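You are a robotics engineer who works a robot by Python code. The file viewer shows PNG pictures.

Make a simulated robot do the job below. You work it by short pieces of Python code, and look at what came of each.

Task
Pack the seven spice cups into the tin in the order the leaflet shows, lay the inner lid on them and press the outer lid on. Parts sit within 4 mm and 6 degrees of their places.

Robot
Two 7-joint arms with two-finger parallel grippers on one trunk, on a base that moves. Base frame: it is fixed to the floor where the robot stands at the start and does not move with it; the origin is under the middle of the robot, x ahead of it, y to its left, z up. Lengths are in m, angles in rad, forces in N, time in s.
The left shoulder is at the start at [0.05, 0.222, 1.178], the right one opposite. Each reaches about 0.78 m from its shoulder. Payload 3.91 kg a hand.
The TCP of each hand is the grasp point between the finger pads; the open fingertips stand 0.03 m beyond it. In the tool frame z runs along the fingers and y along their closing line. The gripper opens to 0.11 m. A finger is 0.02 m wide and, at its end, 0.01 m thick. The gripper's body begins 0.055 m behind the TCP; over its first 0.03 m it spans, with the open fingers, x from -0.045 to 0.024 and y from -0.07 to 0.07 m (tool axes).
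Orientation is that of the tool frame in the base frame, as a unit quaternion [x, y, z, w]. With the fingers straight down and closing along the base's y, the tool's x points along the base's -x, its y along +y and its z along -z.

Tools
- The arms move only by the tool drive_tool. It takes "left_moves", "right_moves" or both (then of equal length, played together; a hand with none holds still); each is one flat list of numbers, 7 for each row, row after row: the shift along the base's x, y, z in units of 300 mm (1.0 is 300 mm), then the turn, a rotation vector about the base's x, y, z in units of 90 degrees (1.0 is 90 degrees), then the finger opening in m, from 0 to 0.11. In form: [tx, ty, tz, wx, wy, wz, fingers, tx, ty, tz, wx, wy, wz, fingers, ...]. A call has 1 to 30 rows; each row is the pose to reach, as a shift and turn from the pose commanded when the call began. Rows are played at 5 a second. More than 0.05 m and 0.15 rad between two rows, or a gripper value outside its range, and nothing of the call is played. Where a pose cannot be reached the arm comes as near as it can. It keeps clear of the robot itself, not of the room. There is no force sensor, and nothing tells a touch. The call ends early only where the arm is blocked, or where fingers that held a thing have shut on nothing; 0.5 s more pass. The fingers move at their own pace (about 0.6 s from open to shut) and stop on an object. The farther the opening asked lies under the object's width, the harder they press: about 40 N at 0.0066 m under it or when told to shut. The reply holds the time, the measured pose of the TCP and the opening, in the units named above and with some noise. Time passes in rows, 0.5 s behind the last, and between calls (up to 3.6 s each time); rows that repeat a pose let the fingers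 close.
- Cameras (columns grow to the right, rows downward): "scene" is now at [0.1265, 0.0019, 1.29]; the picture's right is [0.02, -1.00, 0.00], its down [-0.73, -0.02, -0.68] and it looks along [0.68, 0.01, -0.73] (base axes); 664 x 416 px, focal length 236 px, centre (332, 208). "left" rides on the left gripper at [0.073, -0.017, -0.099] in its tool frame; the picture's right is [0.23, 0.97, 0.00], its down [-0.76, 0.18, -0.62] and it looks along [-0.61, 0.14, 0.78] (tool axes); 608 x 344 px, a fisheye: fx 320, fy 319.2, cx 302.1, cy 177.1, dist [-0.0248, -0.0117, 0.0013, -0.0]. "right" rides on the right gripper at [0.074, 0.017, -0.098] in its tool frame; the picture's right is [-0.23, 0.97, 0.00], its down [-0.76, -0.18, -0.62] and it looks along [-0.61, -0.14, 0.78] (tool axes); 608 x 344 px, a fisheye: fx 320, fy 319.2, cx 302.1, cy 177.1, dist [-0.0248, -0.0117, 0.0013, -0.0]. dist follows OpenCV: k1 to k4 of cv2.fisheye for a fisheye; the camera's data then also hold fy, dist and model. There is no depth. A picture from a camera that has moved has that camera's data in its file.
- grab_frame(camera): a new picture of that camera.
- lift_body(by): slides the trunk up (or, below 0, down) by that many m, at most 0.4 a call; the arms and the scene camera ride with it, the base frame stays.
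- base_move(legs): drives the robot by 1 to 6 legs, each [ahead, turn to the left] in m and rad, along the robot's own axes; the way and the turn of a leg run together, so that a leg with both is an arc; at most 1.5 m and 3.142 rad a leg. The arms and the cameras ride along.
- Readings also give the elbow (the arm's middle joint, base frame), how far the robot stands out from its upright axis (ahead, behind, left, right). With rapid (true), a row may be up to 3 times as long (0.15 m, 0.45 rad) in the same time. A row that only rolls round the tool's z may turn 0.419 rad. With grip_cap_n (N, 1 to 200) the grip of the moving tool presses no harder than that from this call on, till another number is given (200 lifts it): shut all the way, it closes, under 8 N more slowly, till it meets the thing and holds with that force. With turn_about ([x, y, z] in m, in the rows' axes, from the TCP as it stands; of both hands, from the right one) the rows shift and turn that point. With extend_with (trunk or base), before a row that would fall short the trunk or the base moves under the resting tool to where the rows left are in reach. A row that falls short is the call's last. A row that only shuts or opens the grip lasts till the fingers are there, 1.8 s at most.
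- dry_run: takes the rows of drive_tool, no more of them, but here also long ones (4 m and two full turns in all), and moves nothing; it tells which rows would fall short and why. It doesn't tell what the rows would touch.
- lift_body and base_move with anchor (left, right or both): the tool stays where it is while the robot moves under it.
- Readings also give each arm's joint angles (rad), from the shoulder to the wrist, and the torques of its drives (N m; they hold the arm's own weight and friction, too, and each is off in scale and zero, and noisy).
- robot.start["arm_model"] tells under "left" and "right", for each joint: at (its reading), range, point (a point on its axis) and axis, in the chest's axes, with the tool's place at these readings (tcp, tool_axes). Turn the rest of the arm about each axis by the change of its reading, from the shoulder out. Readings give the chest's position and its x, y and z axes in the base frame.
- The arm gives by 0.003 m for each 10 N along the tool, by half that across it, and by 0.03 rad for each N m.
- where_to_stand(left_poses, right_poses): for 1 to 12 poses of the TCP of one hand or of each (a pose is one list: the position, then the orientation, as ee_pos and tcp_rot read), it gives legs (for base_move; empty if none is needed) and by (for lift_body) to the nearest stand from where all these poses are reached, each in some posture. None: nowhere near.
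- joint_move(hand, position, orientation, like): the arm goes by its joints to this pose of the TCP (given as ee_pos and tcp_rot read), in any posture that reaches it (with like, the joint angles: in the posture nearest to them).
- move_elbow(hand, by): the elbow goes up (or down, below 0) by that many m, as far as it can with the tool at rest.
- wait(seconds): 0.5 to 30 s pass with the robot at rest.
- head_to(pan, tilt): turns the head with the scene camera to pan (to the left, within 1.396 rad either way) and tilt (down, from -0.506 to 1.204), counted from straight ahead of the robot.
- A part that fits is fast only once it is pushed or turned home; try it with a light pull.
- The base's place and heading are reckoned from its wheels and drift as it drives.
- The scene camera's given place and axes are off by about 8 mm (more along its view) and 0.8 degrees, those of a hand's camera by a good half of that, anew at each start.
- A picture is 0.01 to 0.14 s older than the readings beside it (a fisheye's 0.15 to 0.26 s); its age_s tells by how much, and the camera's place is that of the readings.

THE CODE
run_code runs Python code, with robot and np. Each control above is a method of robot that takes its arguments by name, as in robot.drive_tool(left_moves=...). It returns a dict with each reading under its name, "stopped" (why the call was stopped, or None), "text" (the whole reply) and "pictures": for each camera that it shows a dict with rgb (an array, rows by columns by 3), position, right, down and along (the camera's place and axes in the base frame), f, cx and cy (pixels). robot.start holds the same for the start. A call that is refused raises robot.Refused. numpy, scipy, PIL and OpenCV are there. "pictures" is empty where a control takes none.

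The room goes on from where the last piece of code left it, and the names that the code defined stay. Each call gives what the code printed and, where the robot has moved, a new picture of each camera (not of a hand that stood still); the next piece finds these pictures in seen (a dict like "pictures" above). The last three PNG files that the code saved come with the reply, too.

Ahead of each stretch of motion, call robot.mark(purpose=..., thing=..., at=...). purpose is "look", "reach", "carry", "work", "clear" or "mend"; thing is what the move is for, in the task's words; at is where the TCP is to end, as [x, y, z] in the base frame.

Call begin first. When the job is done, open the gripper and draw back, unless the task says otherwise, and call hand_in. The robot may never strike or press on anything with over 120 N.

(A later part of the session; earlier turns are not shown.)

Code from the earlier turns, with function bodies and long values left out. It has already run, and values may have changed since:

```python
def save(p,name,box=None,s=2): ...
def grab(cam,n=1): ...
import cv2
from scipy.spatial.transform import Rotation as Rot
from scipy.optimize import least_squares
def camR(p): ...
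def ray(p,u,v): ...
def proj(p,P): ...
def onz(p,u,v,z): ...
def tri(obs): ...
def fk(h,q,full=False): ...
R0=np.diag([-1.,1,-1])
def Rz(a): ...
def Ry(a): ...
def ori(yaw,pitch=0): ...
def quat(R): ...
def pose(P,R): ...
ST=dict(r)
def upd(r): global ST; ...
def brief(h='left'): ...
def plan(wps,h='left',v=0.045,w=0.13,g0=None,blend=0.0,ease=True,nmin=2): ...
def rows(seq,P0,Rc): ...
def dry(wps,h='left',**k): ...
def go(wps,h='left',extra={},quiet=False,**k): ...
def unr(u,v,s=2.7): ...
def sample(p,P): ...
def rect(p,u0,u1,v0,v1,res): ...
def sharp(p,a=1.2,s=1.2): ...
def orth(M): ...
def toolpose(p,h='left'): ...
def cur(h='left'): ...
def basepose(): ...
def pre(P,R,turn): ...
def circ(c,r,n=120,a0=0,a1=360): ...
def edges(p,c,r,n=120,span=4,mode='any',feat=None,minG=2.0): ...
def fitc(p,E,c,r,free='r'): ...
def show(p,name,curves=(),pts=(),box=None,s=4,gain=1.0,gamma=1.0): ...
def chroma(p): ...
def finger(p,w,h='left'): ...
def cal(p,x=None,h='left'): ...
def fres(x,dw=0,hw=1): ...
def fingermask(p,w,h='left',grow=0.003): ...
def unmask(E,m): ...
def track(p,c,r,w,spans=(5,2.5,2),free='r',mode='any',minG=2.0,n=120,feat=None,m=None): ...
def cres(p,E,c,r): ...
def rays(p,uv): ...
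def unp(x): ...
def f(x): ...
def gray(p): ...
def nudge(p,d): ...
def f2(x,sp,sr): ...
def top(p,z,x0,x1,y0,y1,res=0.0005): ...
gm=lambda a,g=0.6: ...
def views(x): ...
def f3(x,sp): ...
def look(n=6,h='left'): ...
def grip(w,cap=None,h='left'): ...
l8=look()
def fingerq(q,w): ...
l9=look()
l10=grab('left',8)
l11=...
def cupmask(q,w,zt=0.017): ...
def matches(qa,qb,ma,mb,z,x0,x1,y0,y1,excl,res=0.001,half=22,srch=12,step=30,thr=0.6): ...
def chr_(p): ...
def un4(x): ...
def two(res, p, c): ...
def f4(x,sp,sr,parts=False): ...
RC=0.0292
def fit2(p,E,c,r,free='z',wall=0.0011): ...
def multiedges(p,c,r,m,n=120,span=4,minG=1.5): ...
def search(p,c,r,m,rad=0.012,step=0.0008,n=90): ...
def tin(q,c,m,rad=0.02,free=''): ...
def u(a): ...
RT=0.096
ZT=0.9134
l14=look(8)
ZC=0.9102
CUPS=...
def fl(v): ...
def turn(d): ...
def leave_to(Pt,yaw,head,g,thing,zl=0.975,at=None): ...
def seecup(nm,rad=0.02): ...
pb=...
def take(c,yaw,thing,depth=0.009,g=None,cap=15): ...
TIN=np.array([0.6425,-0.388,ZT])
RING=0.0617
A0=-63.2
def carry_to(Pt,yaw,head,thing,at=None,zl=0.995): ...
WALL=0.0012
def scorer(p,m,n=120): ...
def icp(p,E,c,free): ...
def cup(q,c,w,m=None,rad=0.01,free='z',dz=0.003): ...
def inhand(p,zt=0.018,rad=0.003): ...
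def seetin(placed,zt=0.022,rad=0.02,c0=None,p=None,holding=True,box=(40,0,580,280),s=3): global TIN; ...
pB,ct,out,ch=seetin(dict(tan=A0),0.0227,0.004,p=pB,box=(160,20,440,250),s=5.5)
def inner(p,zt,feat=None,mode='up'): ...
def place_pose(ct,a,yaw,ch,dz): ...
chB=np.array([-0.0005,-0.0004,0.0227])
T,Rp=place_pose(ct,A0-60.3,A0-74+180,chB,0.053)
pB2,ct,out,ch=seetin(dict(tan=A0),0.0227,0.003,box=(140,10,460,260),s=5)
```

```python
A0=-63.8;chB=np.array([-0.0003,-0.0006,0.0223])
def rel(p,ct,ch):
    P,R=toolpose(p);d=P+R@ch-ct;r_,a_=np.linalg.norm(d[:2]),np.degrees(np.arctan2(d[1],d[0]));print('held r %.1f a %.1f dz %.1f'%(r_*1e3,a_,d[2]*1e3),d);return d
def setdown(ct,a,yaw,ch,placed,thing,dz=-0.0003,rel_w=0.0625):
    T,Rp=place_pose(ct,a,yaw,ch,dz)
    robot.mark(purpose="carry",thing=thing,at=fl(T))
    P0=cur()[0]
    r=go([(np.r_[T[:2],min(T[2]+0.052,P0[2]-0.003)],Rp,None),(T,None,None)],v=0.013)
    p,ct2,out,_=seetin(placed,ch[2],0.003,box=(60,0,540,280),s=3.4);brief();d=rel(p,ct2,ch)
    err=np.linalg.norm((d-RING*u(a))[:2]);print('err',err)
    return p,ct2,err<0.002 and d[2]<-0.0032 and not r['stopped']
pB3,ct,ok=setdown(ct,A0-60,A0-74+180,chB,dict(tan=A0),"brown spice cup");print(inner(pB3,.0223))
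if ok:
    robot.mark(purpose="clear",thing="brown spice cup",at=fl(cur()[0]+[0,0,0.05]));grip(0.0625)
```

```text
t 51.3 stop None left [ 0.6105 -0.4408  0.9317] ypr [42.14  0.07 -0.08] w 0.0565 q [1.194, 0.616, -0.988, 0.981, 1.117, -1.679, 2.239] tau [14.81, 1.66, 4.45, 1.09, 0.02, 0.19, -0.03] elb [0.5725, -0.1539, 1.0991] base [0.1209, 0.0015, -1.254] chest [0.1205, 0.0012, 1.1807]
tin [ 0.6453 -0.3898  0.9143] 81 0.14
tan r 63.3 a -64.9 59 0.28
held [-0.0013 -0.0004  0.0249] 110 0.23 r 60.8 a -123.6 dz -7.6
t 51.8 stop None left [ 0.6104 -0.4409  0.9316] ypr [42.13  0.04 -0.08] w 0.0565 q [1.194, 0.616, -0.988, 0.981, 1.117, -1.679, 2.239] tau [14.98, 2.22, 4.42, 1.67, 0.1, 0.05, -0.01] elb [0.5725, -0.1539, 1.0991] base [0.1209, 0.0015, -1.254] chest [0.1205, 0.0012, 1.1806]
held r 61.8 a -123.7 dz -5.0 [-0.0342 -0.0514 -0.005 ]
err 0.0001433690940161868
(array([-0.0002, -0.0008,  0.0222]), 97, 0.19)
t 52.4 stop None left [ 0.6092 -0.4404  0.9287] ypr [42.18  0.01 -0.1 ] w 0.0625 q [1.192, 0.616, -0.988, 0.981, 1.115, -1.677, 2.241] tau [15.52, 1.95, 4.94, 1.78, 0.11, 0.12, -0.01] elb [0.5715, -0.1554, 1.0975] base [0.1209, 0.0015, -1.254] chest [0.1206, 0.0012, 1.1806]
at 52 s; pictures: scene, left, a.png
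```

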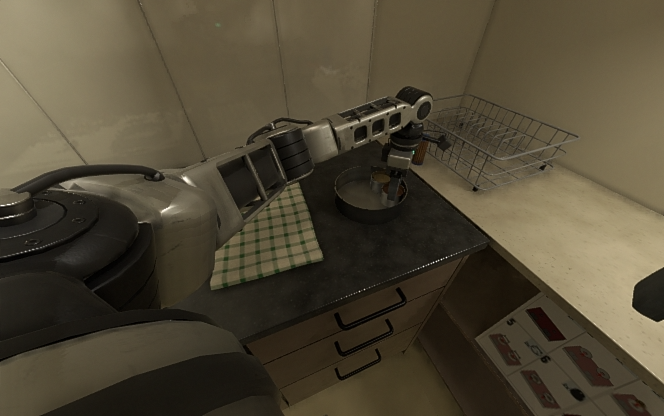

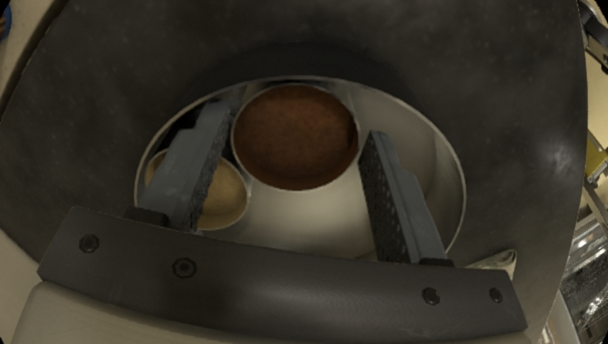

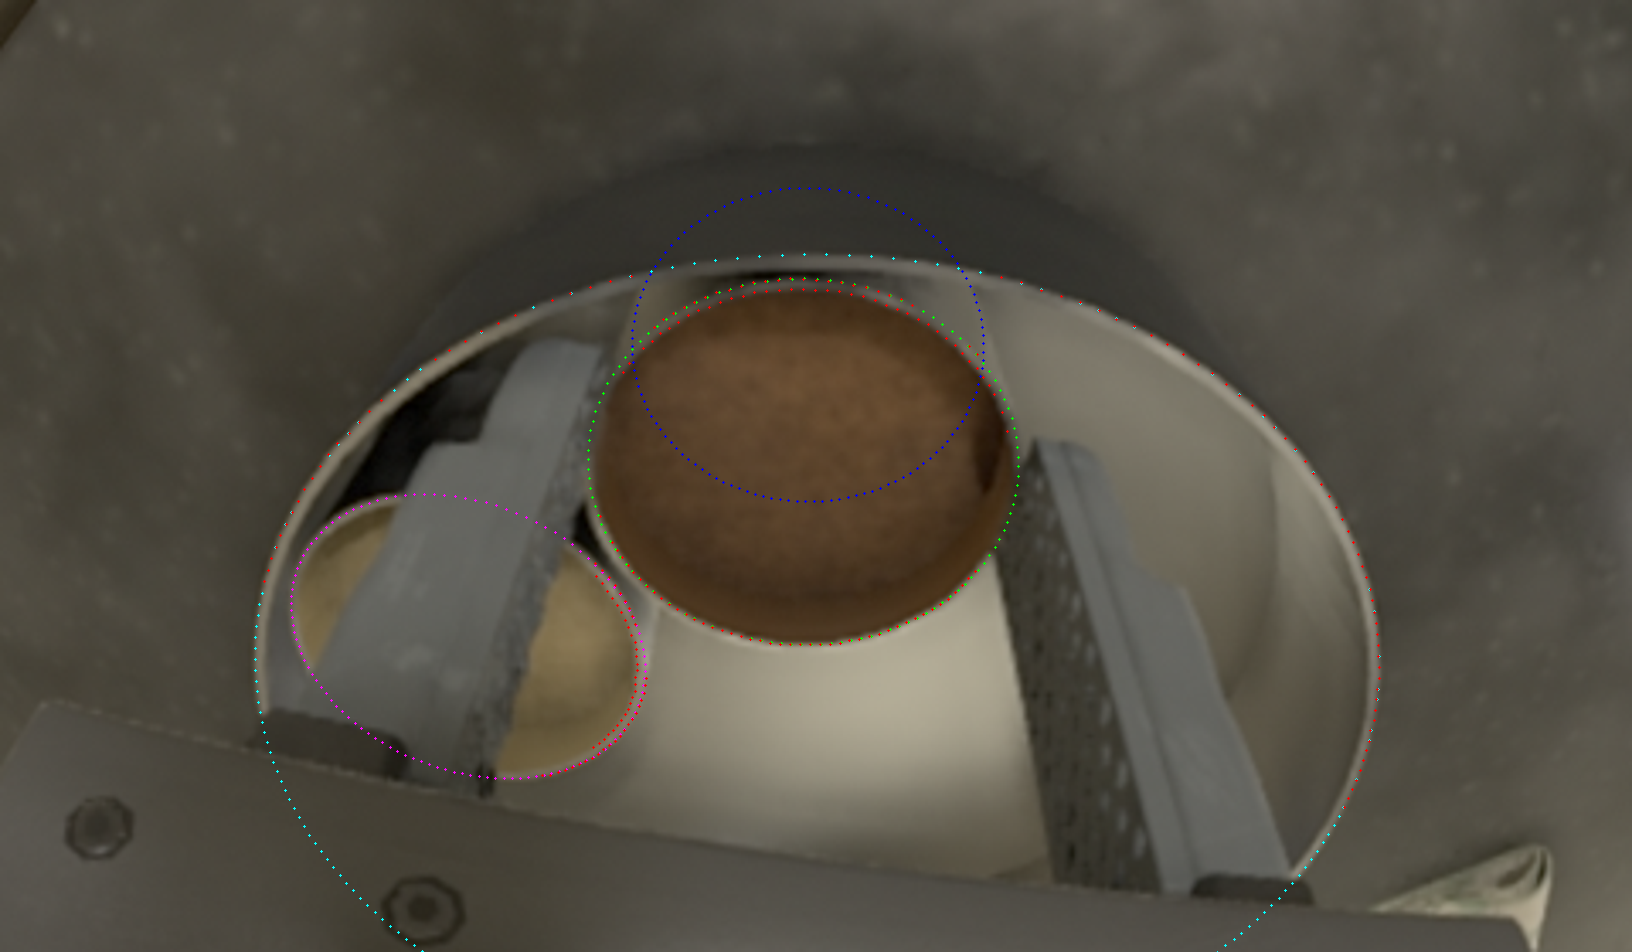

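```python
def shoulder():
    return np.array(ST['chest position'])+np.array(ST['chest axes']).T@[0.05,0.2222,0]
def arc(Pa,Ra,Pb,Rb,g,dyaw=None,dmin=0.335,n=8):
    """way from Pa to Pb, bowed away from the shoulder only as far as the elbow needs"""
    sh=shoulder();Pa,Pb=np.array(Pa),np.array(Pb);t=np.linspace(0,1,n+1)[1:]
    d=(Pb-Pa)[:2];nr=np.r_[d[1],-d[0],0]/np.linalg.norm(d);nr*=np.sign(nr@(Pa-sh));tt=np.linspace(0,1,50)
    lim=min(dmin,np.linalg.norm((Pa-sh)[:2])-0.002,np.linalg.norm((Pb-sh)[:2])-0.002)
    for b in np.arange(0,0.15,0.005):
        C=Pa+tt[:,None]*(Pb-Pa)+(4*b*tt*(1-tt))[:,None]*nr
        if np.linalg.norm((C-sh)[:,:2],axis=1).min()>=lim: break
    rv=(Rot.from_matrix(Rb)*Rot.from_matrix(Ra).inv()).as_rotvec()
    return [(Pa+s*(Pb-Pa)+4*b*s*(1-s)*nr,Rot.from_rotvec(rv*s).as_matrix()@Ra,g) for s in t]
def travel(Pt,yaw,head,g,purpose,thing,at,zl,v):
    d=head-basepose()[1] if head is not None else 0
    Ph,Rh=pre(Pt,ori(yaw),d);P0,Rc=cur();Pa=np.r_[P0[:2],zl]
    wp=[(np.r_[P0[:2],min(P0[2]+0.02,zl-0.001)],None,None),(Pa,None,None)]+arc(Pa,Rc,Ph,Rh,g)
    r=dry(wp,blend=0.45,v=v)
    if 'every row' not in r['text']: return False
    robot.mark(purpose=purpose,thing=thing,at=fl(at if at is not None else [Pt[0],Pt[1],0.93]))
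    r=go(wp,blend=0.45,v=v)
    if r['stopped'] or ST['left_elbow'][2]<1.02: print('check');return False
    if abs(d)>1: r=turn(d)
    return not r['stopped']
def leave_to(Pt,yaw,head,g,thing,zl=0.98,at=None): return travel(Pt,yaw,head,g,"reach",thing,at,zl,0.045)
def carry_to(Pt,yaw,head,thing,at=None,zl=1.0): return travel(Pt,yaw,head,None,"carry",thing,at,zl,0.042)
if leave_to([0.585,0.533,0.985],62,-58,0.072,"green spice cup"):
    pg,cg=seecup('green')
```

```text
22 every row is in reach
t 57.3 stop None left [0.6989 0.4071 0.9868] ypr [48.35  0.3  -0.43] w 0.0705 q [1.091, 2.515, -2.046, 1.084, 2.34, -1.168, 0.4] tau [-7.12, 5.38, 3.67, -4.36, 0.15, 0.09, 0.02] elb [0.4586, 0.2793, 1.2776] base [0.1209, 0.0015, -1.254] chest [0.1206, 0.0013, 1.1803]
t 58.7 stop None left [0.5868 0.5327 0.9881] ypr [62.12  0.23 -0.37] w 0.0705 q [1.091, 2.517, -2.046, 1.087, 2.339, -1.164, 0.403] tau [-7.64, 5.58, 3.95, -4.79, 0.04, 0.04, 0.0] elb [0.3851, 0.3522, 1.2789] base [0.1166, 0.0016, -1.015] chest [0.1207, 0.0011, 1.1803]
green [0.5846 0.5375 0.9102] 118 0.11 free z [0.5846 0.5375 0.9101]
at 59 s; pictures: scene, right, left, a.png
```

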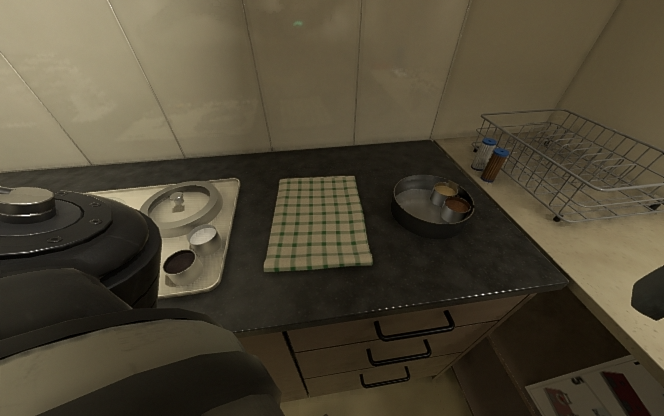

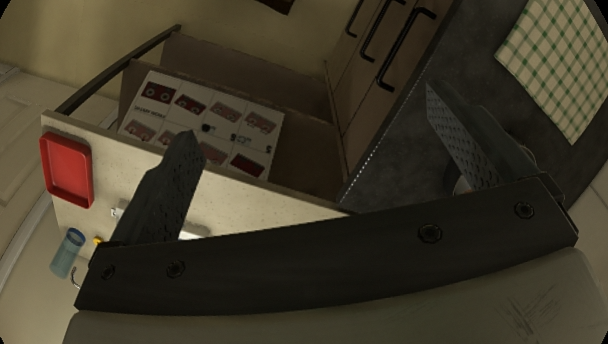

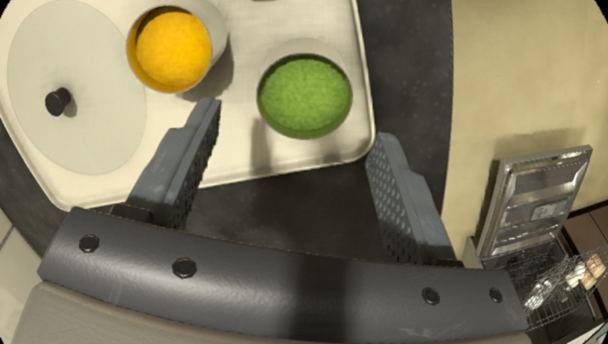

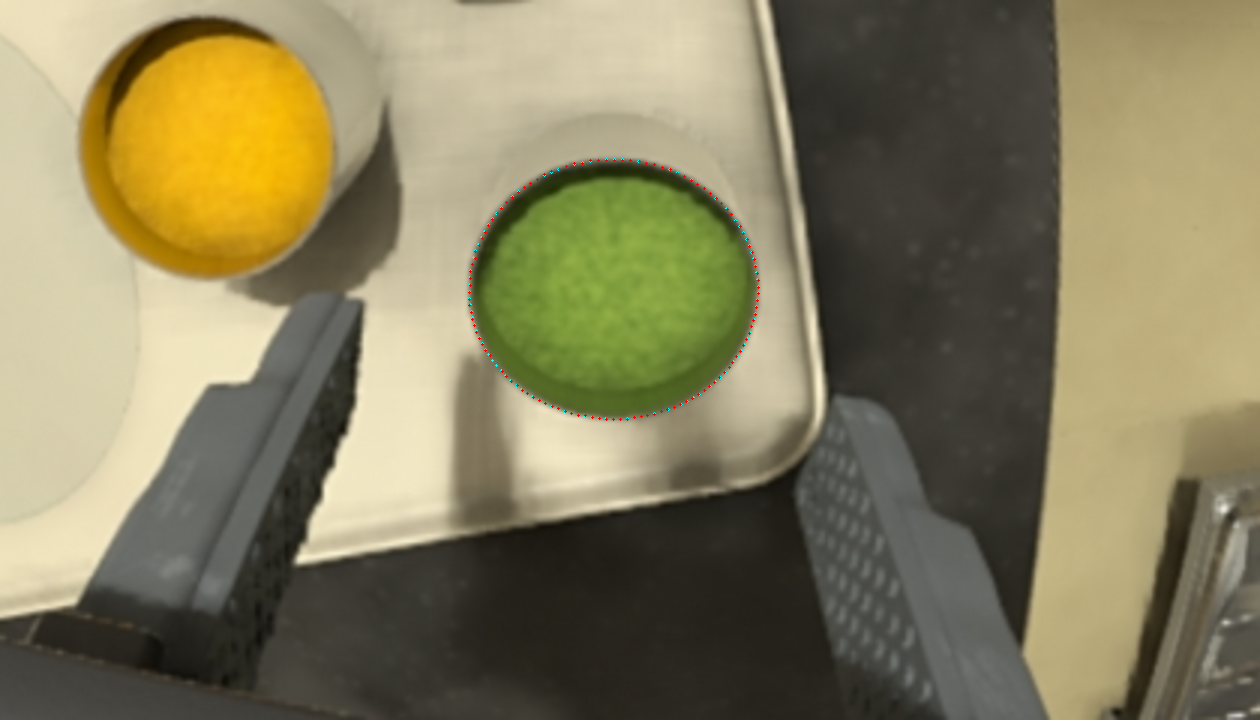

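```python
cy=cup(cal(pg),np.r_[CUPS['yellow'],ZC],.0705,free='')[0];print('yellow',cy);CUPS['yellow']=cy[:2]
chG=take(cg,62,"green spice cup",depth=0.0095)
if chG is not None:
    if carry_to(np.r_[(TIN+RING*u(A0-120))[:2],0.992],A0-120-14+180,None,"green spice cup"):
        pG,ct,out,ch=seetin(dict(tan=A0,brown=A0-60),chG[2],0.012,box=(140,10,460,260),s=5);print(inner(pG,chG[2]))
```

```text
yellow [0.6549 0.4816 0.9102]
t 60.6 stop None left [0.5832 0.5377 0.9297] ypr [62.2   0.25 -0.4 ] w 0.0705 q [1.236, 2.47, -2.157, 1.042, 2.285, -1.086, 0.401] tau [-7.12, 3.99, 3.69, -4.28, 0.01, 0.12, 0.0] elb [0.3883, 0.3631, 1.2418] base [0.1166, 0.0017, -1.015] chest [0.1206, 0.0012, 1.1803]
before [-0.0008  0.0005  0.0222] 103 0.3
t 63.0 stop None left [0.5823 0.5368 0.9298] ypr [62.13 -0.26 -0.15] w 0.0585 q [1.229, 2.473, -2.157, 1.058, 2.279, -1.072, 0.412] tau [-7.3, 4.23, 3.78, -4.08, 0.07, 0.08, -0.03] elb [0.3902, 0.362, 1.2437] base [0.1166, 0.0017, -1.015] chest [0.1206, 0.0012, 1.1803]
26 left hand would fall short: row 24, 25, 26 (row 24: joint 1, 2 at its end (1 is at the shoulder); short by 0.014 m and 0.017 rad; another posture of the arm reaches the last pose; with extend_with the robot looks for a place from which the rows are in reach)
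at 63 s; pictures: scene, left, a.png
```

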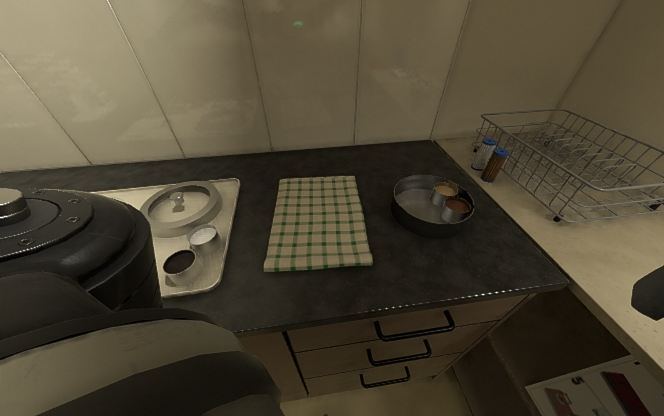

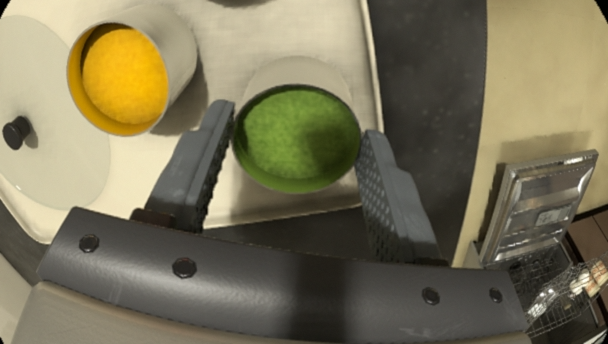

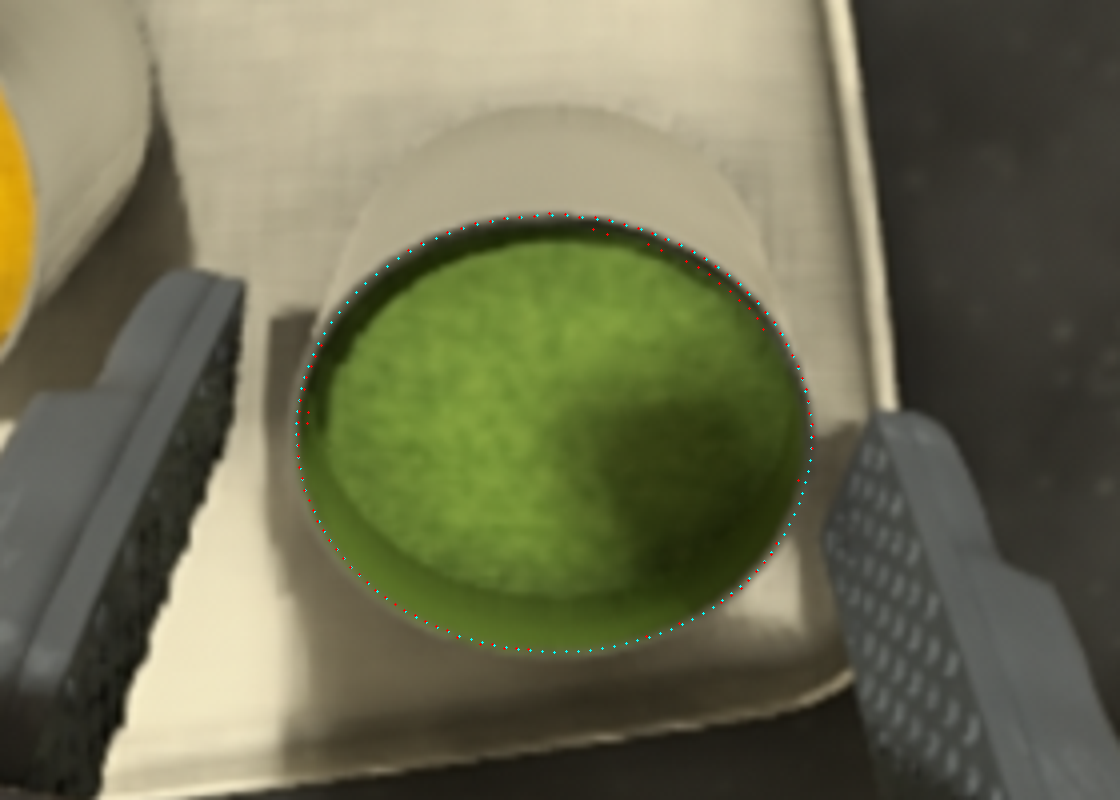

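```python
def route(Ph,Rh,g,zl,dmin):
    P0,Rc=cur();Pa=np.r_[P0[:2],zl]
    return [(np.r_[P0[:2],min(P0[2]+0.02,zl-0.001)],None,None),(Pa,None,None)]+arc(Pa,Rc,Ph,Rh,g,dmin=dmin)
def arc(Pa,Ra,Pb,Rb,g,dyaw=None,dmin=0.335,n=10):
    sh=shoulder();Pa,Pb=np.array(Pa),np.array(Pb);t=np.linspace(0,1,n+1)[1:]
    d=(Pb-Pa)[:2];nr=np.r_[d[1],-d[0],0]/np.linalg.norm(d);nr*=np.sign(nr@(Pa-sh));tt=np.linspace(0,1,50)
    lim=min(dmin,np.linalg.norm((Pa-sh)[:2])-0.002,np.linalg.norm((Pb-sh)[:2])-0.002)
    for b in np.arange(0,0.25,0.005):
        C=Pa+tt[:,None]*(Pb-Pa)+(4*b*tt*(1-tt))[:,None]*nr
        if np.linalg.norm((C-sh)[:,:2],axis=1).min()>=lim: break
    rv=(Rot.from_matrix(Rb)*Rot.from_matrix(Ra).inv()).as_rotvec()
    return [(Pa+s*(Pb-Pa)+4*b*s*(1-s)*nr,Rot.from_rotvec(rv*s).as_matrix()@Ra,g) for s in t]
Pt=np.r_[(TIN+RING*u(A0-120))[:2],0.992];Rt=ori(A0-134+180)
for dm in(0.28,0.335,0.36,0.39,0.42,0.45,0.48):
    wp=route(Pt,Rt,None,0.995,dm);print(dm,end=' ');dry(wp,blend=0.45,v=0.045)
    print('   further right:',end=' ');dry(wp+[([0.52,-0.42,0.99],None,None)],blend=0.45,v=0.049)
```

```text
0.28 24 left hand would fall short: row 8, 9, 10, 11, 12, 22, 23, 24 (row 8: joint 2, 5 at its end (1 is at the shoulder); short by 0.012 m and 0.017 rad; another posture of the arm reaches the last pose; with extend_with the robot looks for a place from which the rows are in reach)
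   further right: 24 left hand would fall short: row 8, 9, 10, 11, 12, 21, 22, 23, 24 (row 8: joint 2, 5 at its end (1 is at the shoulder); short by 0.037 m and 0.052 rad; another posture of the arm reaches the last pose; with extend_with the robot looks for a place from which the rows are in reach)
0.335 24 left hand would fall short: row 22, 23, 24 (row 22: joint 1, 2 at its end (1 is at the shoulder); short by 0.011 m and 0.017 rad; another posture of the arm reaches the last pose; with extend_with the robot looks for a place from which the rows are in reach)
   further right: 24 left hand would fall short: row 21, 22, 23, 24 (row 21: joint 1, 2 at its end (1 is at the shoulder); short by 0.031 m and 0.035 rad; another posture of the arm reaches the last pose; with extend_with the robot looks for a place from which the rows are in reach)
0.36 25 every row is in reach
   further right: 24 every row is in reach
0.39 25 every row is in reach
   further right: 25 every row is in reach
0.42 26 every row is in reach
   further right: 25 every row is in reach
0.45 26 every row is in reach
   further right: 26 every row is in reach
0.48 27 every row is in reach
   further right: 26 every row is in reach
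at 63 s; pictures: scene
```

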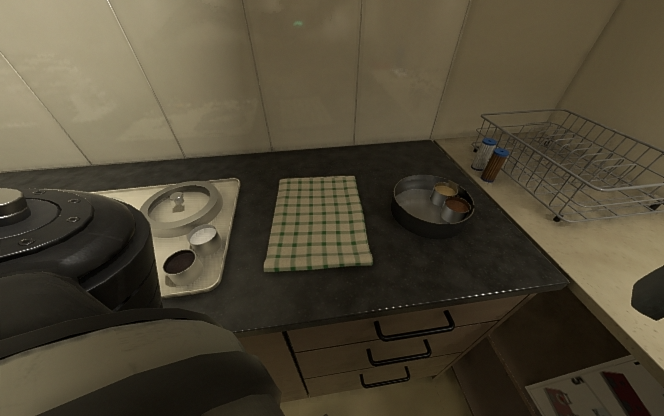

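```python
kn=tri([(cal(l9),1118/2.7,434/2.7),(cal(pb),78,193)]);print('outer knob top',kn)
def travel(Pt,yaw,head,g,purpose,thing,at,zl,v,dmin=0.42):
    d=head-basepose()[1] if head is not None else 0
    Ph,Rh=pre(Pt,ori(yaw),d);wp=route(Ph,Rh,g,zl,dmin)
    r=dry(wp,blend=0.45,v=v)
    if 'every row' not in r['text']: return False
    robot.mark(purpose=purpose,thing=thing,at=fl(at if at is not None else [Pt[0],Pt[1],0.93]))
    r=go(wp,blend=0.45,v=v)
    if r['stopped'] or ST['left_elbow'][2]<1.02: print('check');return False
    if abs(d)>1: r=turn(d)
    return not r['stopped']
def leave_to(Pt,yaw,head,g,thing,zl=0.98,at=None,dmin=0.38): return travel(Pt,yaw,head,g,"reach",thing,at,zl,0.045,dmin)
def carry_to(Pt,yaw,head,thing,at=None,zl=1.01,dmin=0.42): return travel(Pt,yaw,head,None,"carry",thing,at,zl,0.042,dmin)
if kn[0][2]<0.925 and carry_to(Pt,A0-134+180,None,"green spice cup"):
    pG,ct,out,ch=seetin(dict(tan=A0,brown=A0-60),0.021,0.012,box=(140,10,460,260),s=5);print(inner(pG,.021))
```

```text
outer knob top (array([0.7833, 0.2373, 0.9151]), [array([-1.3, -1.2]), array([0.2, 1.7])])
28 every row is in reach
t 69.3 stop None left [ 0.5846 -0.3872  0.9908] ypr [-17.89   0.14  -0.03] w 0.0585 q [1.316, 0.393, -1.033, 1.052, 1.14, -1.817, 1.246] tau [17.14, 0.15, 5.11, 1.94, 0.03, 0.16, 0.01] elb [0.566, -0.1063, 1.1204] base [0.1166, 0.0017, -1.015] chest [0.1208, 0.0005, 1.1795]
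tin [ 0.6422 -0.3893  0.9132] 101 0.16
tan r 61.7 a -64.0 48 0.49
brown r 60.7 a -125.1 29 0.33
held [-0.0005 -0.0004  0.0219] 92 0.42 r 57.5 a 178.3 dz 56.0
(array([ 0.0003, -0.0008,  0.0196]), 82, 0.35)
at 70 s; pictures: scene, left, a.png
```

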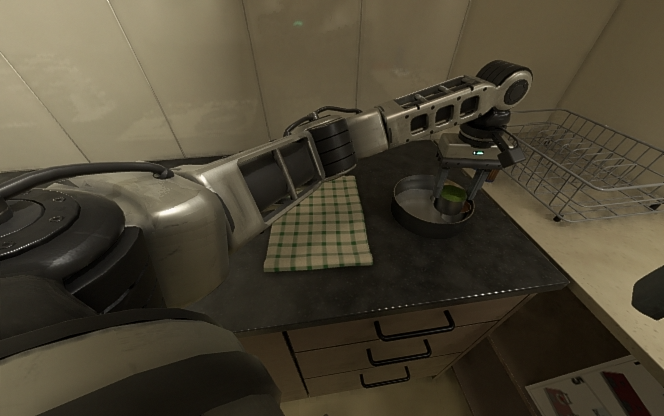

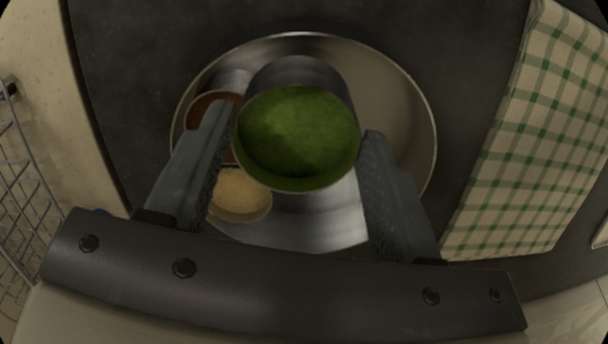

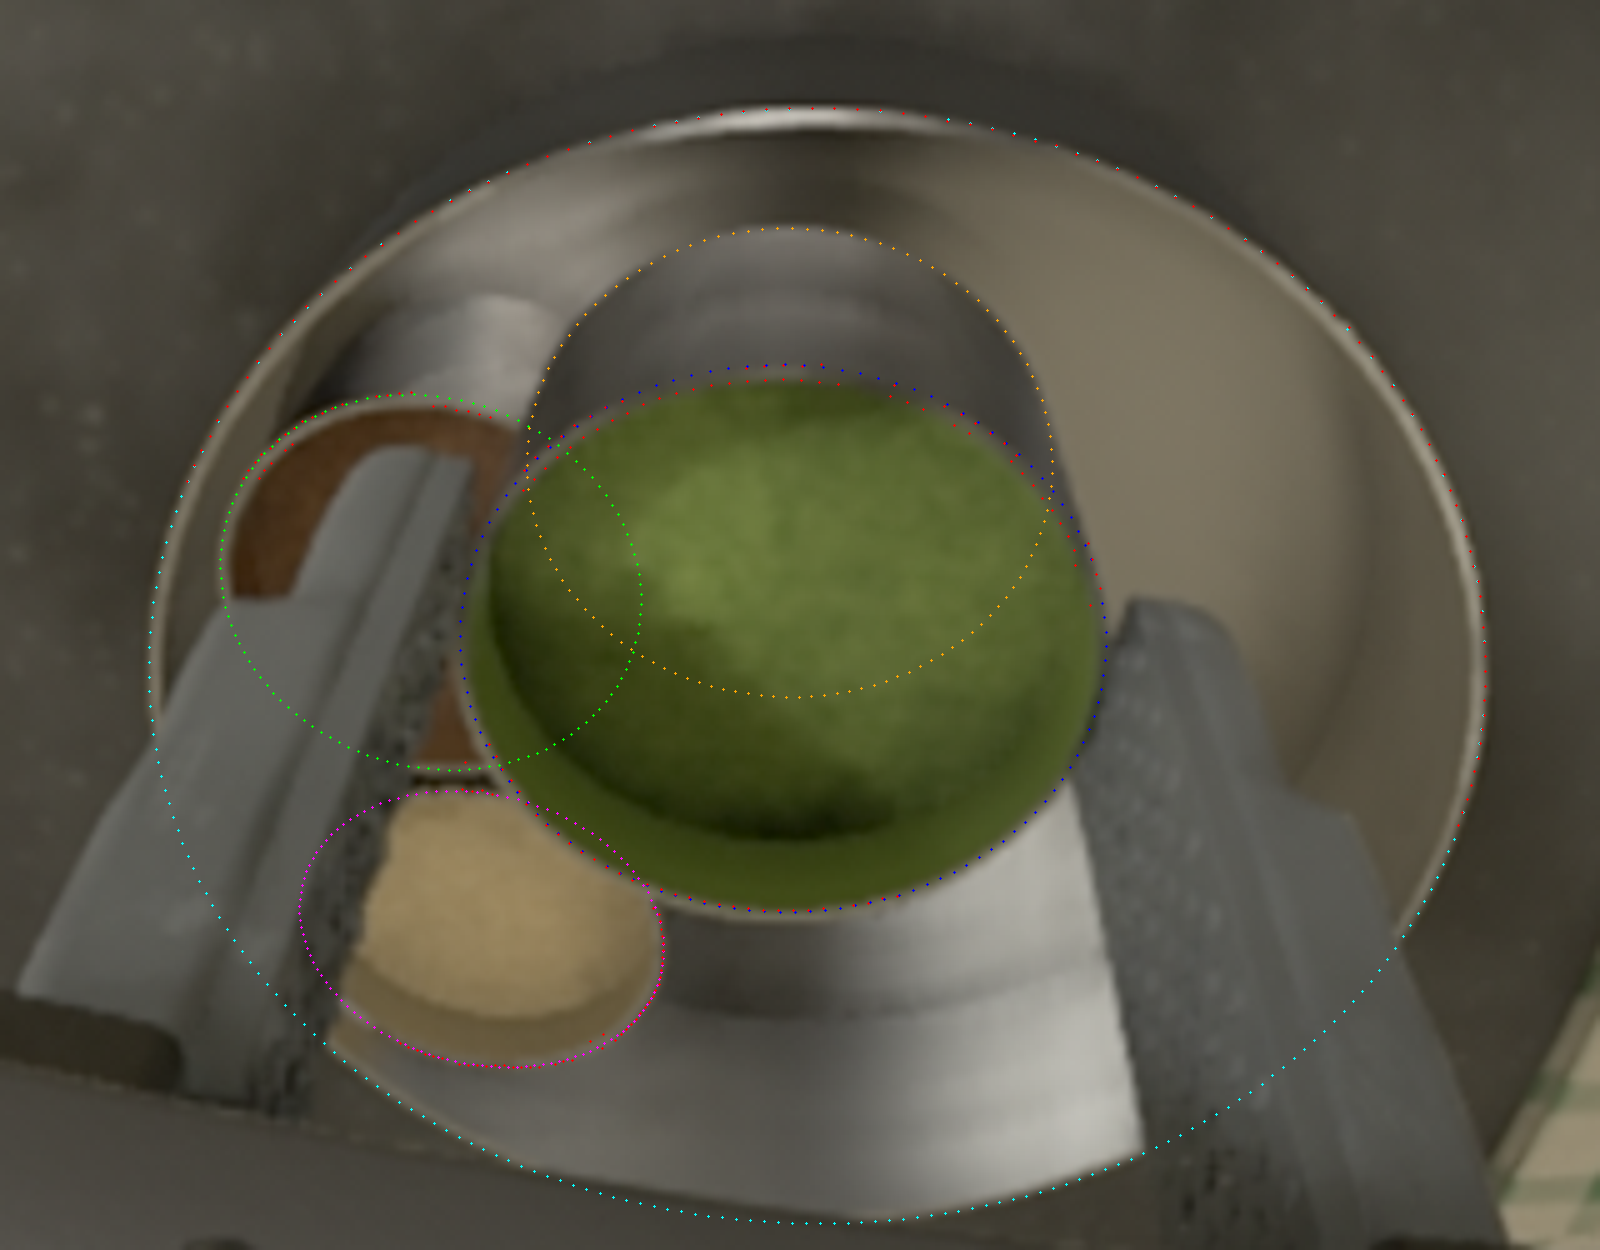

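```python
A0=-64.5;chG=np.array([0.0001,-0.0007,0.0202])
pG3,ct,ok=setdown(ct,A0-120,A0-134+180,chG,dict(tan=A0,brown=A0-60),"green spice cup",dz=0.0005);print(inner(pG3,.0202))
if ok:
    robot.mark(purpose="clear",thing="green spice cup",at=fl(cur()[0]+[0,0,0.05]));grip(0.063)
```

```text
t 71.5 stop None left [ 0.5821 -0.3836  0.9285] ypr [-18.6    0.14   0.29] w 0.0585 q [1.206, 0.394, -1.054, 1.054, 1.093, -1.714, 1.229] tau [15.36, -0.06, 4.84, 1.67, -0.01, 0.26, -0.02] elb [0.5582, -0.0989, 1.0928] base [0.1166, 0.0017, -1.015] chest [0.1207, 0.0006, 1.1795]
tin [ 0.6432 -0.3896  0.9135] 72 0.16
numpy/_core/fromnumeric.py:3860: RuntimeWarning: Mean of empty slice.
  return _methods._mean(a, axis=axis, dtype=dtype,
numpy/_core/_methods.py:144: RuntimeWarning: invalid value encountered in scalar divide
  ret = ret.dtype.type(ret / rcount)
tan r 64.0 a -69.8 0 nan
brown r 61.5 a -125.9 29 0.29
held [-0.0006 -0.0004  0.0221] 109 0.26 r 61.1 a 174.9 dz -7.2
t 72.0 stop None left [ 0.5819 -0.3836  0.9285] ypr [-18.57   0.06   0.29] w 0.0585 q [1.206, 0.394, -1.054, 1.056, 1.093, -1.714, 1.23] tau [15.58, 0.6, 4.81, 1.88, 0.23, 0.1, -0.02] elb [0.5582, -0.0989, 1.0928] base [0.1166, 0.0017, -1.015] chest [0.1207, 0.0007, 1.1795]
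held r 61.8 a 175.0 dz -5.2 [-0.0616  0.0054 -0.0052]
err 0.000575953561559098
(array([ 0.0004, -0.0007,  0.0194]), 86, 0.26)
t 72.9 stop None left [ 0.5817 -0.3836  0.9283] ypr [-18.58   0.05   0.27] w 0.0625 q [1.204, 0.394, -1.054, 1.058, 1.091, -1.712, 1.23] tau [16.11, 0.6, 5.09, 1.63, 0.1, 0.09, -0.01] elb [0.5573, -0.0991, 1.0857] base [0.1166, 0.0017, -1.015] chest [0.1207, 0.0006, 1.1795]
at 73 s; pictures: scene, left, a.png
```

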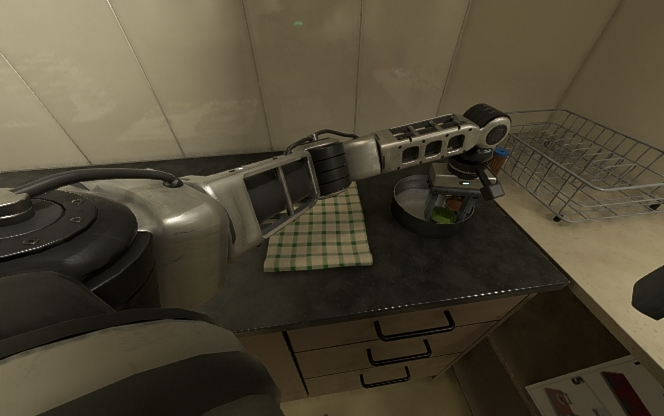

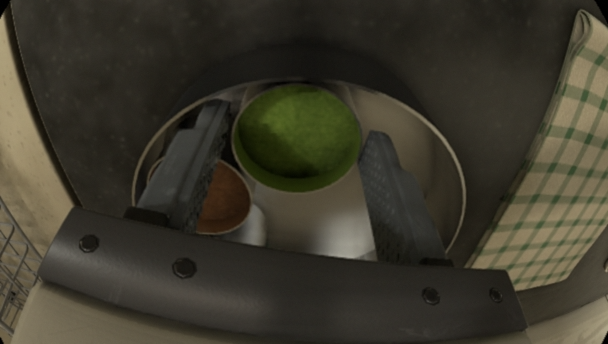

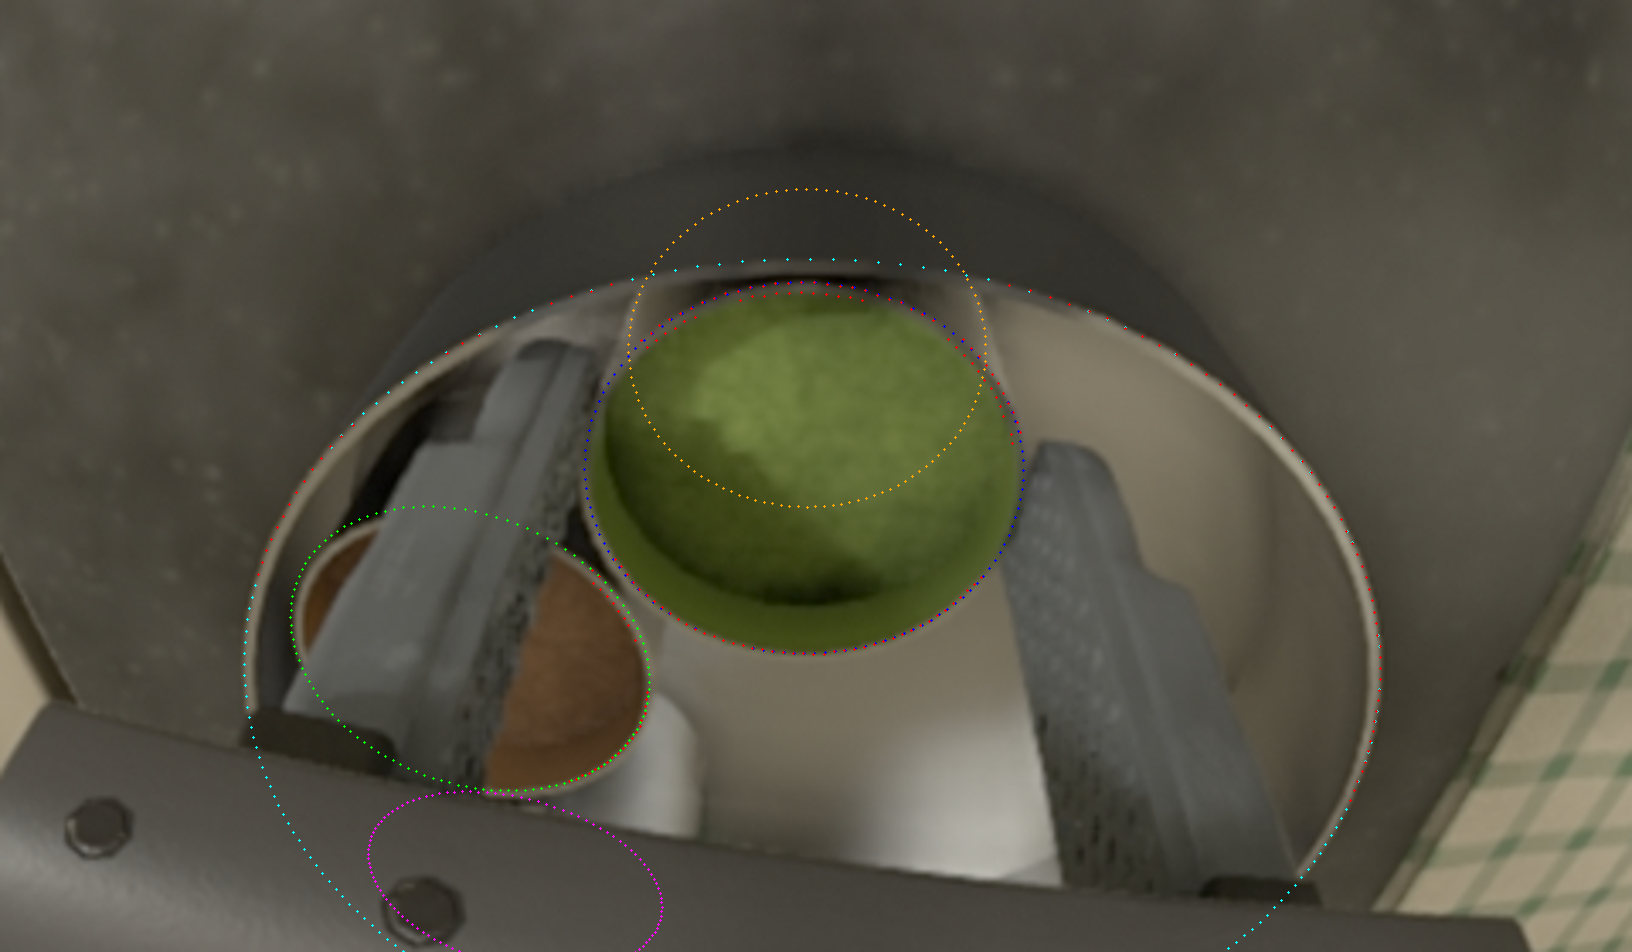

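```python
import warnings;warnings.filterwarnings('ignore')
CUPS['red']=[0.585,0.4245]
if leave_to([0.587,0.4235,0.985],-25,None,0.073,"red spice cup",dmin=0.36):
    pr,cr=seecup('red',0.01)
```

```text
22 every row is in reach
t 77.9 stop None left [0.5879 0.4253 0.9854] ypr [-24.87  -0.02  -0.04] w 0.0728 q [0.672, 2.56, -2.007, 1.63, 2.585, -0.812, -0.977] tau [-4.95, 9.71, 2.83, -4.01, -0.01, -0.03, 0.02] elb [0.4042, 0.3038, 1.3624] base [0.1166, 0.0017, -1.015] chest [0.1207, 0.0006, 1.1798]
red [0.5838 0.4256 0.9102] 106 0.28 free z [0.5847 0.4245 0.9072]
at 78 s; pictures: scene, left, a.png
```

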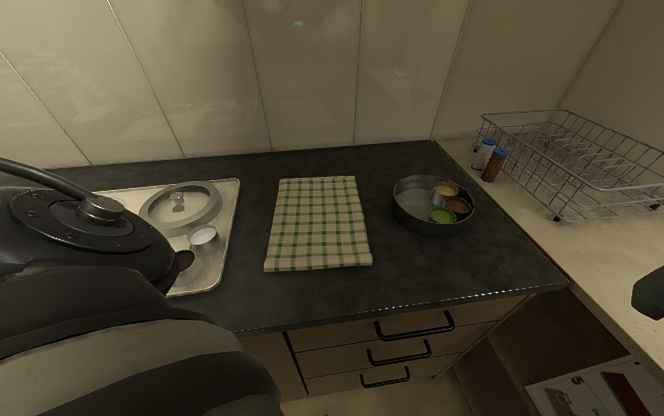

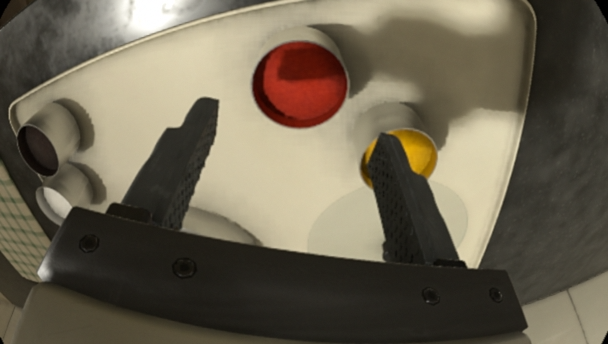

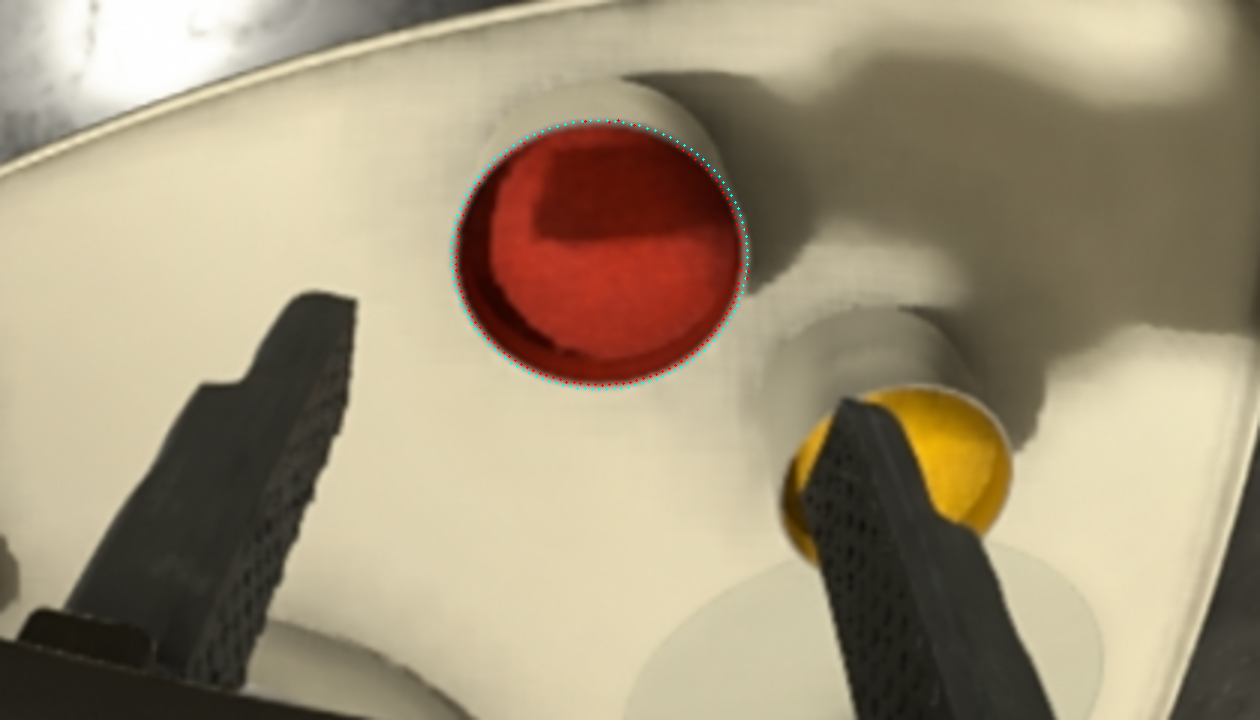

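```python
r=dry([(np.r_[cr[:2],0.93],ori(-25),None)],v=0.02)
chR=None
if 'every row' in r['text']:
    chR=take(cr,-25,"red spice cup",depth=0.0095)
Pt=np.r_[(TIN+RING*u(A0-180))[:2],0.992];Rt=ori(A0-14)
for dm in(0.36,0.39,0.42):
    wp=route(Pt,Rt,None,1.005,dm);print(dm,end=' ');dry(wp,blend=0.45,v=0.042)
    print('   further right:',end=' ');dry(wp+[([0.52,-0.42,0.99],None,None)],blend=0.45,v=0.045)
```

```text
5 every row is in reach
t 79.8 stop None left [0.5838 0.4259 0.9298] ypr [-24.82   0.02  -0.04] w 0.0728 q [0.771, 2.466, -2.119, 1.618, 2.534, -0.691, -0.948] tau [-4.56, 8.06, 2.31, -3.77, 0.02, 0.14, 0.03] elb [0.4202, 0.3206, 1.3319] base [0.1166, 0.0017, -1.015] chest [0.1208, 0.0006, 1.1799]
before [-0.0007  0.0003  0.0224] 98 0.35
t 82.0 stop None left [0.5837 0.4256 0.93  ] ypr [-24.84   0.     0.07] w 0.0579 q [0.77, 2.466, -2.117, 1.621, 2.532, -0.689, -0.946] tau [-4.96, 8.94, 2.34, -3.69, 0.06, 0.12, 0.02] elb [0.4155, 0.3173, 1.3336] base [0.1166, 0.0017, -1.015] chest [0.1207, 0.0006, 1.1799]
0.36 23 left hand would fall short: row 23 (row 23: joint 1, 2 at its end (1 is at the shoulder); short by 0.012 m and 0.017 rad; another posture of the arm reaches the last pose; with extend_with the robot looks for a place from which the rows are in reach)
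   further right: 24 left hand would fall short: row 21, 22, 23, 24 (row 21: joint 1, 2 at its end (1 is at the shoulder); short by 0.041 m and 0.017 rad; another posture of the arm reaches the last pose; with extend_with the robot looks for a place from which the rows are in reach)
0.39 23 left hand would fall short: row 23 (row 23: joint 1, 2 at its end (1 is at the shoulder); short by 0.013 m and 0.017 rad; another posture of the arm reaches the last pose; with extend_with the robot looks for a place from which the rows are in reach)
   further right: 25 left hand would fall short: row 22, 23, 24, 25 (row 22: joint 1, 2 at its end (1 is at the shoulder); short by 0.044 m and 0.017 rad; another posture of the arm reaches the last pose; with extend_with the robot looks for a place from which the rows are in reach)
0.42 24 left hand would fall short: row 24 (row 24: joint 1, 2 at its end (1 is at the shoulder); short by 0.015 m and 0.017 rad; another posture of the arm reaches the last pose; with extend_with the robot looks for a place from which the rows are in reach)
   further right: 26 left hand would fall short: row 23, 24, 25, 26 (row 23: joint 1, 2 at its end (1 is at the shoulder); short by 0.044 m and 0.017 rad; another posture of the arm reaches the last pose; with extend_with the robot looks for a place from which the rows are in reach)
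at 82 s; pictures: scene, left, a.png
```

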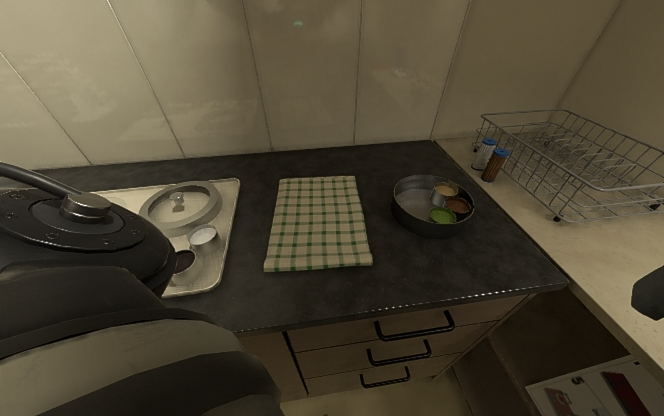

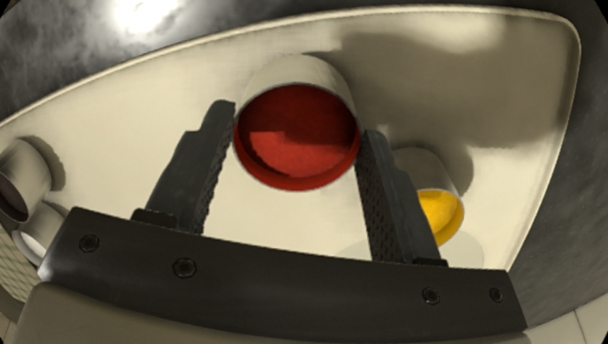

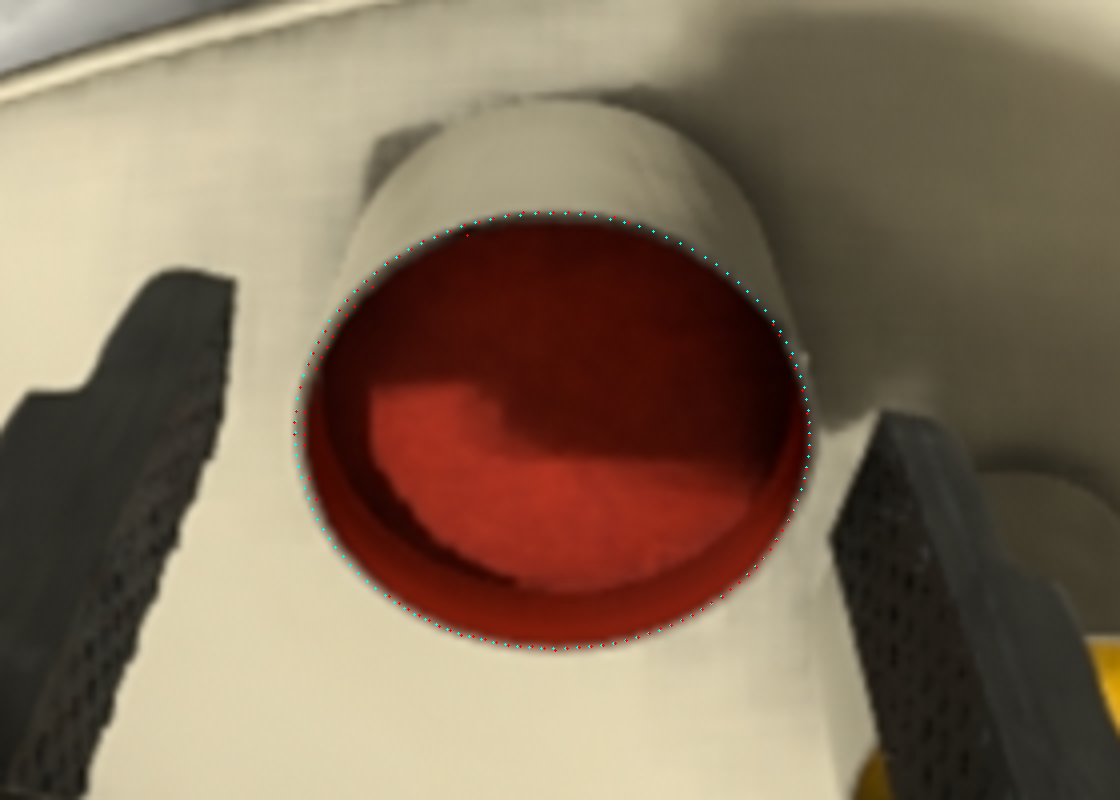

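```python
def route2(Pb,yawb,g,zl,b,ye=1.0,n=12):
    P0,Rc=cur();Pa=np.r_[P0[:2],zl];sh=shoulder();Pb=np.array(Pb)
    ya=Rot.from_matrix(Rc@R0.T).as_euler('ZYX',degrees=True)[0]
    d=(Pb-Pa)[:2];nr=np.r_[d[1],-d[0],0]/np.linalg.norm(d);nr*=np.sign(nr@(Pa-sh))
    return [(np.r_[P0[:2],min(P0[2]+0.02,zl-0.001)],None,None),(Pa,None,None)]+[(Pa+s*(Pb-Pa)+4*b*s*(1-s)*nr,ori(ya+(yawb-ya)*s**ye),g) for s in np.linspace(0,1,n+1)[1:]]
def feas(wp,**k):
    seq=plan(wp,**k)
    if len(seq)>30: seq=seq[:24]+seq[24:][::-2][::-1]
    if len(seq)>30: seq=seq[::-2][::-1]
    t=robot.dry_run(left_moves=rows(seq,*cur()))['text'];return 'ok' if 'every row' in t else t[t.find(':')+2:t.find('(1 is')][:70]
for b in(0.14,0.17,0.20,0.23):
    for ye in(0.5,1,2.5):
        wp=route2(Pt,A0-14,None,1.005,b,ye)
        print(b,ye,feas(wp,blend=0.45,v=0.042),'|',feas(wp+[([0.52,-0.42,0.99],None,None)],blend=0.45,v=0.042))
```

```text
0.14 0.5 row 24 (row 24: joint 1, 2 at its end  | row 23, 24, 25, 26, 27 (row 23: joint 1, 2 at its end 
0.14 1 row 23 (row 23: joint 1, 2 at its end  | row 22, 23, 24, 25, 26 (row 22: joint 1, 2 at its end 
0.14 2.5 row 23 (row 23: joint 1, 2 at its end  | row 22, 23, 24, 25, 26 (row 22: joint 1, 2 at its end 
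0.17 0.5 row 24 (row 24: joint 1, 2 at its end  | row 23, 24, 25, 26, 27 (row 23: joint 1, 2 at its end 
0.17 1 row 24 (row 24: joint 1, 2 at its end  | row 23, 24, 25, 26, 27 (row 23: joint 1, 2 at its end 
0.17 2.5 row 24 (row 24: joint 1, 2 at its end  | row 23, 24, 25, 26, 27 (row 23: joint 1, 2 at its end 
0.2 0.5 row 25 (row 25: joint 1, 2 at its end  | row 24, 25, 26, 27, 28 (row 24: joint 1, 2 at its end 
0.2 1 row 25 (row 25: joint 1, 2 at its end  | row 24, 25, 26, 27, 28 (row 24: joint 1, 2 at its end 
0.2 2.5 row 25 (row 25: joint 1, 2 at its end  | row 24, 25, 26, 27, 28 (row 24: joint 1, 2 at its end 
0.23 0.5 row 26 (row 26: joint 1, 2 at its end  | row 25, 26, 27, 28, 29 (row 25: joint 1, 2 at its end 
0.23 1 row 26 (row 26: joint 1, 2 at its end  | row 25, 26, 27, 28, 29 (row 25: joint 1, 2 at its end 
0.23 2.5 row 26 (row 26: joint 1, 2 at its end  | row 25, 26, 27, 28, 29 (row 25: joint 1, 2 at its end
at 82 s; pictures: scene
```

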